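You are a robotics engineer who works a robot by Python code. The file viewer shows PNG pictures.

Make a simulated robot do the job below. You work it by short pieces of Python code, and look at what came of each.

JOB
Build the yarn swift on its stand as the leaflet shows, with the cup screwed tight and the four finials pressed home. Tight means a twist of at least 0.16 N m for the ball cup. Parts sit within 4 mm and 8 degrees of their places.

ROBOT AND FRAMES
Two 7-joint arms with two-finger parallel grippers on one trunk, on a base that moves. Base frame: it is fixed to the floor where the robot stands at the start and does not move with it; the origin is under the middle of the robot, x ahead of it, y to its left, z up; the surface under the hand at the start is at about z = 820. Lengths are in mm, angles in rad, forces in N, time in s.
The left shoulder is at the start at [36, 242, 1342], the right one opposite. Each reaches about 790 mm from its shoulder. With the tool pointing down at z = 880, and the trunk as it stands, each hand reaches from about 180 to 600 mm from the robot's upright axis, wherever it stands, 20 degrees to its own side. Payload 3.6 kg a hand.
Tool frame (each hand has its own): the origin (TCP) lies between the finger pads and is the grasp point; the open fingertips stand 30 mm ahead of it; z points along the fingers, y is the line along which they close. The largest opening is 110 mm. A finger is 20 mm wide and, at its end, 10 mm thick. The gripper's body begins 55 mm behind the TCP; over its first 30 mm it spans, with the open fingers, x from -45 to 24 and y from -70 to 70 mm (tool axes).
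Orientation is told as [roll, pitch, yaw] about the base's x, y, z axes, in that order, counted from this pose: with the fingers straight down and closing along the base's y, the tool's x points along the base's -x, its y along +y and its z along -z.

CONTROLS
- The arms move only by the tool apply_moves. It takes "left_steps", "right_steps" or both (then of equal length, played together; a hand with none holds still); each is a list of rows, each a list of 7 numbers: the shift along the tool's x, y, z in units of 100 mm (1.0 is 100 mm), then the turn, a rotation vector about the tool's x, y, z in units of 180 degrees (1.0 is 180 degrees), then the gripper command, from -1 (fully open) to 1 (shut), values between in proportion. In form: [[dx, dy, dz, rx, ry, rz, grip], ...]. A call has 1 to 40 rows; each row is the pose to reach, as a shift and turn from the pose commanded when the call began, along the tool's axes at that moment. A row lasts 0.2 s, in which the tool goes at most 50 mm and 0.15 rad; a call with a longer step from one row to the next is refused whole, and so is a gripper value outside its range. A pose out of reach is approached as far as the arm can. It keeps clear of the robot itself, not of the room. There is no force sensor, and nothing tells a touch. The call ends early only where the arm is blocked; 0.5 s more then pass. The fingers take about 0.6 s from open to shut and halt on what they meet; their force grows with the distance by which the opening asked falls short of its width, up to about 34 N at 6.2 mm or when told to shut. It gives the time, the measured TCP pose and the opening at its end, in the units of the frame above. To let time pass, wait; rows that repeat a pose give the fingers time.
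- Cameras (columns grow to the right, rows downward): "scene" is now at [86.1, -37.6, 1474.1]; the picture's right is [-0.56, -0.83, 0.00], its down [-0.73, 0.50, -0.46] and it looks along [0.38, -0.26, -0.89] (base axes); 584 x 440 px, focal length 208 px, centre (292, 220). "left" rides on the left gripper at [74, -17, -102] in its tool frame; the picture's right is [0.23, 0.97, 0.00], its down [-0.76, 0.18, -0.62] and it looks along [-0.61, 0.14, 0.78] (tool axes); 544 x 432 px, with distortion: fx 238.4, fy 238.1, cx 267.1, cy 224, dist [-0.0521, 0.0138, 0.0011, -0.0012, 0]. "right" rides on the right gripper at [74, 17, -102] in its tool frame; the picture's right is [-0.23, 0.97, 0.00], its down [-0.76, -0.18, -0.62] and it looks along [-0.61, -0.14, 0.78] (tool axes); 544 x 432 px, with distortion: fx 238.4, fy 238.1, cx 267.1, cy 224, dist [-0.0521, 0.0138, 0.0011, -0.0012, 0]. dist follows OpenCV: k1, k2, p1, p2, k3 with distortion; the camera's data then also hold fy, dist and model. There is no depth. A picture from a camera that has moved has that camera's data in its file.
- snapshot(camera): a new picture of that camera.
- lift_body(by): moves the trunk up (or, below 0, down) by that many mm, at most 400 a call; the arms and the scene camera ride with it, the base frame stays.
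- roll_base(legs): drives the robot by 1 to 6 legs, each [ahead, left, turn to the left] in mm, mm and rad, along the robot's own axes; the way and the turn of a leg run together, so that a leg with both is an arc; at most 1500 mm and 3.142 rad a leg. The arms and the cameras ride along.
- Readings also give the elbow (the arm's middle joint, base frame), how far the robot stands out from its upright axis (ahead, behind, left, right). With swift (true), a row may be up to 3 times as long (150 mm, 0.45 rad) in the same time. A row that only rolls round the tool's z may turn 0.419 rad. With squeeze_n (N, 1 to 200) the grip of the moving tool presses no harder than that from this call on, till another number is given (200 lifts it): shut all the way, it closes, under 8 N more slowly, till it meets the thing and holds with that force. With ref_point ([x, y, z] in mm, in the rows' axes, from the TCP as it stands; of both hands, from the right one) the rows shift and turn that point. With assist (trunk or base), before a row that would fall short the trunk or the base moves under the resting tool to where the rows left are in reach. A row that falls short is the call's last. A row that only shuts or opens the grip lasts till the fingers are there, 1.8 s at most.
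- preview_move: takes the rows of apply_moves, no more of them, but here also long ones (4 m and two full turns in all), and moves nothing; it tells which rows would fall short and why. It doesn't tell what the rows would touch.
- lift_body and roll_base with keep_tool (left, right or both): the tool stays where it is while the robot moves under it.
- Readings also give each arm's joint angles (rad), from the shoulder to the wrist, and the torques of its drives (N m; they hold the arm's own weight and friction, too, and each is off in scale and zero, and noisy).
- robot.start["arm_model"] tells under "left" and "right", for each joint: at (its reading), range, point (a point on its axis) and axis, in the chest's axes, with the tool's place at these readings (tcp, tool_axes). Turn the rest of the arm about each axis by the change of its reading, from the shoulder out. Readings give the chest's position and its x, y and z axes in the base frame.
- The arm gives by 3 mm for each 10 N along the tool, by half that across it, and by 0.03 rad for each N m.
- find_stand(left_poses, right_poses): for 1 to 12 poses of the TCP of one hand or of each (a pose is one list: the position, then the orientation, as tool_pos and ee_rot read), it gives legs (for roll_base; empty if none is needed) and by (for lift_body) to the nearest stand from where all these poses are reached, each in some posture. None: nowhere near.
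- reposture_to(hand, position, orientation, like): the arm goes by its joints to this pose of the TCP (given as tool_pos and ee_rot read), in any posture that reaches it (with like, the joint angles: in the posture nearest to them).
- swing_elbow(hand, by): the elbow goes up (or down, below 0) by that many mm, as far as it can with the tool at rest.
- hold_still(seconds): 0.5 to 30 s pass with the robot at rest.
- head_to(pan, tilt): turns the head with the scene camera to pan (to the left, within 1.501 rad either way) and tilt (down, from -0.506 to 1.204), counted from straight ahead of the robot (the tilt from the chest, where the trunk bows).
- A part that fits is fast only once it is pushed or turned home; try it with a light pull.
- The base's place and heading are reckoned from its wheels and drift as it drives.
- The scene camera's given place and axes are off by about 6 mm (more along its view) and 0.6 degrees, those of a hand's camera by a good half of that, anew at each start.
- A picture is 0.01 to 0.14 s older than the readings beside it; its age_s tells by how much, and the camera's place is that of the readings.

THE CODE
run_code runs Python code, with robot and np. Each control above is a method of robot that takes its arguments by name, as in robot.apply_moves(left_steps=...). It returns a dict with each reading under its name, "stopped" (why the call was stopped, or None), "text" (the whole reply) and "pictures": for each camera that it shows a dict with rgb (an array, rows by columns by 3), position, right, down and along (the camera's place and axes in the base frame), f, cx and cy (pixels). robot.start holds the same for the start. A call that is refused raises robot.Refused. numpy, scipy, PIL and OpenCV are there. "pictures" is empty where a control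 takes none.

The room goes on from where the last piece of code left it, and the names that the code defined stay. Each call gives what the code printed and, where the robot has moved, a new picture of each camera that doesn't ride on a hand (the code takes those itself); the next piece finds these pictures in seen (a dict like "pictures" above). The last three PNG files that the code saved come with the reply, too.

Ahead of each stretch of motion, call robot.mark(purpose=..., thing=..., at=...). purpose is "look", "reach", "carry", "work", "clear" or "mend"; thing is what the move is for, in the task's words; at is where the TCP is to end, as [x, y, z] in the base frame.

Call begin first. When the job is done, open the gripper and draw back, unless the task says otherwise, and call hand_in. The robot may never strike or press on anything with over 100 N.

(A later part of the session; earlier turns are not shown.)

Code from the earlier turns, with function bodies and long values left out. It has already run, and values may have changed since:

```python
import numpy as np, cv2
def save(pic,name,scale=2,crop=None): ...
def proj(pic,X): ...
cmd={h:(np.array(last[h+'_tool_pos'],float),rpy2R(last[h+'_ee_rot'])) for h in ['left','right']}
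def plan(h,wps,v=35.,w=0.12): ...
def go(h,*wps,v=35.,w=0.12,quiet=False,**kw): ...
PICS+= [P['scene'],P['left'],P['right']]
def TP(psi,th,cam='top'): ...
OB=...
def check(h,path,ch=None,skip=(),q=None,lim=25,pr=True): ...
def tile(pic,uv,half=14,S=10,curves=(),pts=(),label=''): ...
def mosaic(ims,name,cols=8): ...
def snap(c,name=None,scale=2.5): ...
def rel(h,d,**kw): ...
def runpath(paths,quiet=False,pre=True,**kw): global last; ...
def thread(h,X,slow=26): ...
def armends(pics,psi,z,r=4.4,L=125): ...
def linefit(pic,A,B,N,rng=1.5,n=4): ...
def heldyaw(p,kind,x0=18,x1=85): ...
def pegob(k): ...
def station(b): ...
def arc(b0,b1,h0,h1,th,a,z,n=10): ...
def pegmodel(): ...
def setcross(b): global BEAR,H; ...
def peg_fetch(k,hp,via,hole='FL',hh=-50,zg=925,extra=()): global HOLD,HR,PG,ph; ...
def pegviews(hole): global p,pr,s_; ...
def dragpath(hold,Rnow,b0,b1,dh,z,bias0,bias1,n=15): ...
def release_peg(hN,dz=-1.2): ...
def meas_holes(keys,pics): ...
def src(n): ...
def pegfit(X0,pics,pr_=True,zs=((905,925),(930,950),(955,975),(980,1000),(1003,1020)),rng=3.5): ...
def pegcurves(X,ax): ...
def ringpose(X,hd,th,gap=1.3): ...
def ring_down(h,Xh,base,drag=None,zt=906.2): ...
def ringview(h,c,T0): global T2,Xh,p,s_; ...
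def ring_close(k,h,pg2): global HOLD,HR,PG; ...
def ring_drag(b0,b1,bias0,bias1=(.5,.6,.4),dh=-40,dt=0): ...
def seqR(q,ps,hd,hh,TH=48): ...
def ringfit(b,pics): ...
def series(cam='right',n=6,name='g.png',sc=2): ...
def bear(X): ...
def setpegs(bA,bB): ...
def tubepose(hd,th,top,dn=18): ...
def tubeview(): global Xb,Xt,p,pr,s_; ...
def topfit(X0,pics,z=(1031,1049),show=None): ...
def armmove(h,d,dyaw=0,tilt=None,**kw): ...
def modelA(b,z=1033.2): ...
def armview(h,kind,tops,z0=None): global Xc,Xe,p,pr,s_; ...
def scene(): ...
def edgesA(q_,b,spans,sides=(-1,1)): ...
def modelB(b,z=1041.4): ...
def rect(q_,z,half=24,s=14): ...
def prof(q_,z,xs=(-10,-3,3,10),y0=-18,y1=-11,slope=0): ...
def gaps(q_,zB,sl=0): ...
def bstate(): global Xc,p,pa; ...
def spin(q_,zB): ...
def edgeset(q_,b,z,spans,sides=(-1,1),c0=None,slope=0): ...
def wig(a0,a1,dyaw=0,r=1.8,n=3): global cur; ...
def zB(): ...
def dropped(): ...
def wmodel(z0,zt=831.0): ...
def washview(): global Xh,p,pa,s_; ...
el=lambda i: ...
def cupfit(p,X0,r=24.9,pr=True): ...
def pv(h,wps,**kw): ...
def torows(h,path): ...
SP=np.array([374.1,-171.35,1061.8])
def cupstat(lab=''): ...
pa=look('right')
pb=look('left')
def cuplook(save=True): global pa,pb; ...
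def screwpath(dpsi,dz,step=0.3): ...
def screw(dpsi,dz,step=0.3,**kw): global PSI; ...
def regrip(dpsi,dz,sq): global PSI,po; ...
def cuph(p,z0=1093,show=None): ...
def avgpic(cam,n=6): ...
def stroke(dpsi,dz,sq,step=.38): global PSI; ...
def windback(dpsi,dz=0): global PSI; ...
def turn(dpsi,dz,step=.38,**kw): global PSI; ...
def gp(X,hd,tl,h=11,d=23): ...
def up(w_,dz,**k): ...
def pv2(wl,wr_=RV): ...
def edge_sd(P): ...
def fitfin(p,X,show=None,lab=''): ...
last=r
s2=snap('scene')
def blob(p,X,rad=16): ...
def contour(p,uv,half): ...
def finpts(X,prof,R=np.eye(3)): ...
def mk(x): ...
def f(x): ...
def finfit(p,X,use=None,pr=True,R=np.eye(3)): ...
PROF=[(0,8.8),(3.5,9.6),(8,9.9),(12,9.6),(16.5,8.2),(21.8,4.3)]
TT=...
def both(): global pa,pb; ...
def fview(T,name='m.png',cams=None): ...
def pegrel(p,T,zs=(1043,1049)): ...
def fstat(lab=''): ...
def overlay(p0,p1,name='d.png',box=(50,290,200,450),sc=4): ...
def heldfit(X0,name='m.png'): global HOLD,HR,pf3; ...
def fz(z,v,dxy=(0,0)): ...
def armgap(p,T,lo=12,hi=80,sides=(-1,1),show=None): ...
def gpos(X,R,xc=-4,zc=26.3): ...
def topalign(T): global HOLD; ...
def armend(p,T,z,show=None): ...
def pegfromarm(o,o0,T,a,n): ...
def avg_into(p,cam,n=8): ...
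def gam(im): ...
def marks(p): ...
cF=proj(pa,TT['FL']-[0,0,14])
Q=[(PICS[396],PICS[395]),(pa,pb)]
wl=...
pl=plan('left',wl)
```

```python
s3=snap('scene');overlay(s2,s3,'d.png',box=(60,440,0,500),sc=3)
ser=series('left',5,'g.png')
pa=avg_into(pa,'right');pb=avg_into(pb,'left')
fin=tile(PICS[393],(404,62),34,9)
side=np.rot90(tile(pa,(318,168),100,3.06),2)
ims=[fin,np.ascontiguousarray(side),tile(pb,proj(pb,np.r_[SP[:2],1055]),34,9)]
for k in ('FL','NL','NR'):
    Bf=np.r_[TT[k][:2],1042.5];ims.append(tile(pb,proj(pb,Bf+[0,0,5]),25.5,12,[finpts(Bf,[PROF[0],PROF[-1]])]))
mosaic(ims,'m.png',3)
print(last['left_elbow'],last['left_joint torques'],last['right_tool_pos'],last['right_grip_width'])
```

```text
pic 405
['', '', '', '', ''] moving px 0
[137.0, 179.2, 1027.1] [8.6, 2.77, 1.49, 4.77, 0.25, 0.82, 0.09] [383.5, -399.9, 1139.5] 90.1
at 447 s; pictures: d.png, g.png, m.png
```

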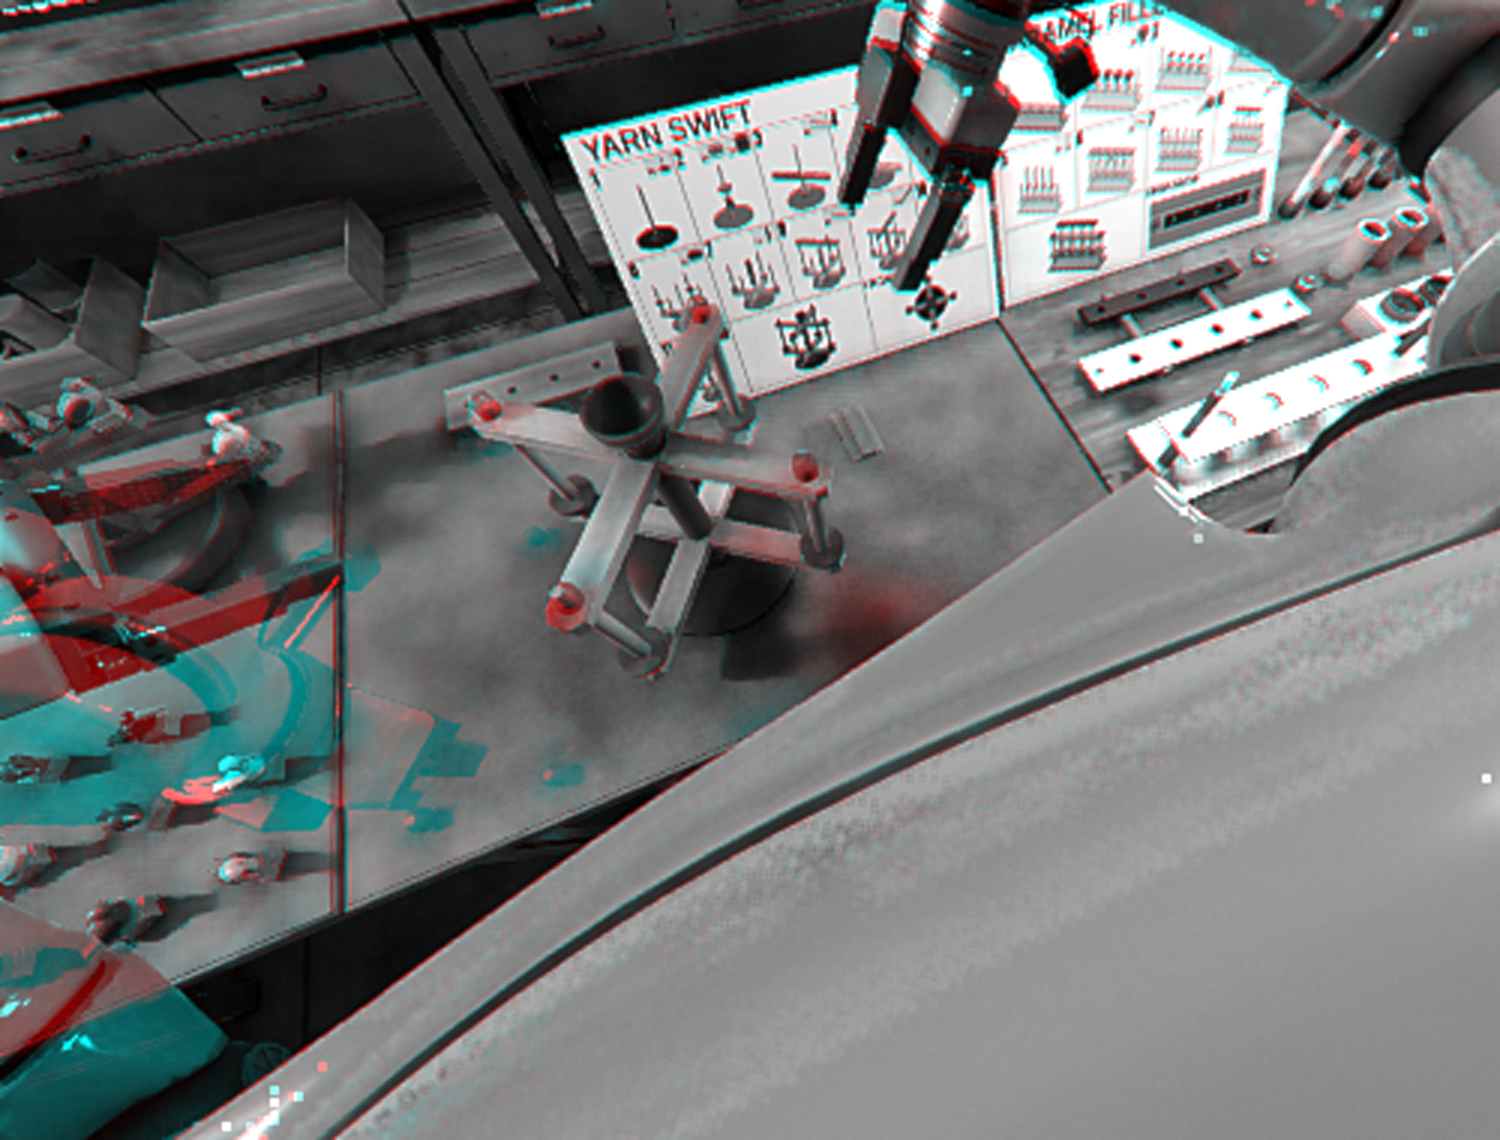

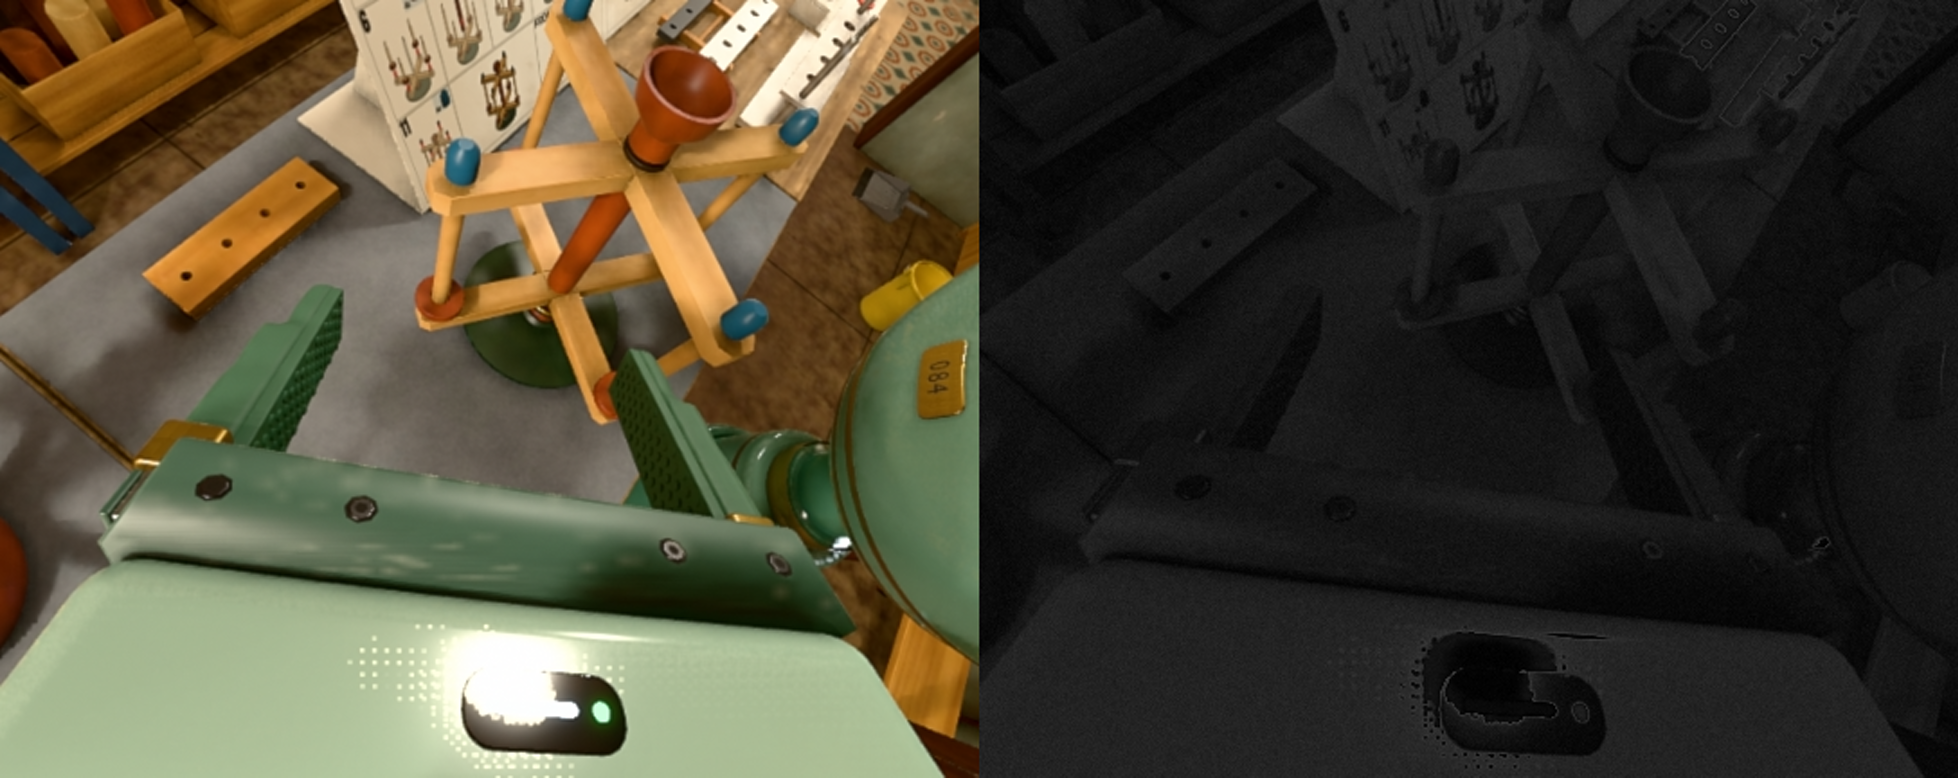

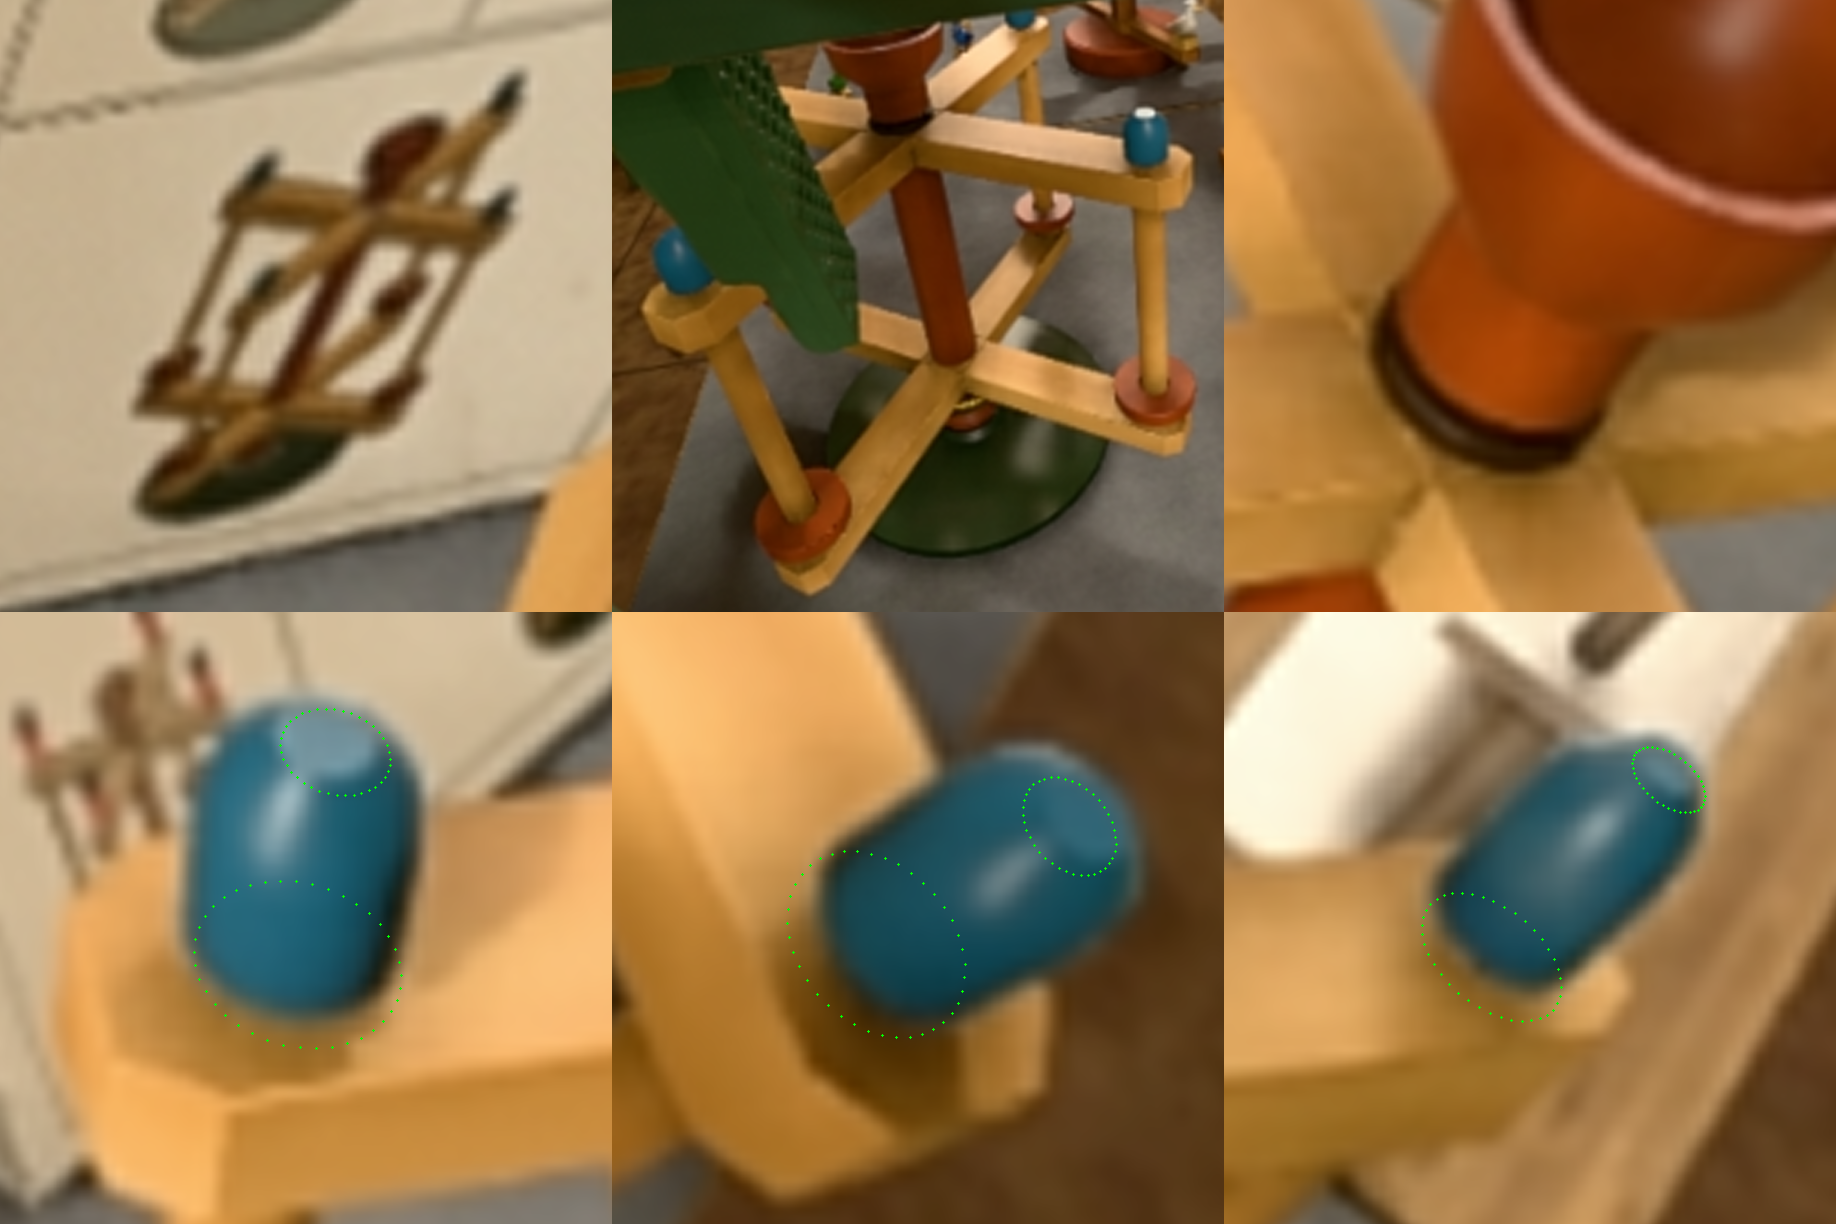

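Request:
hand_in()

```text
Handed in.
```

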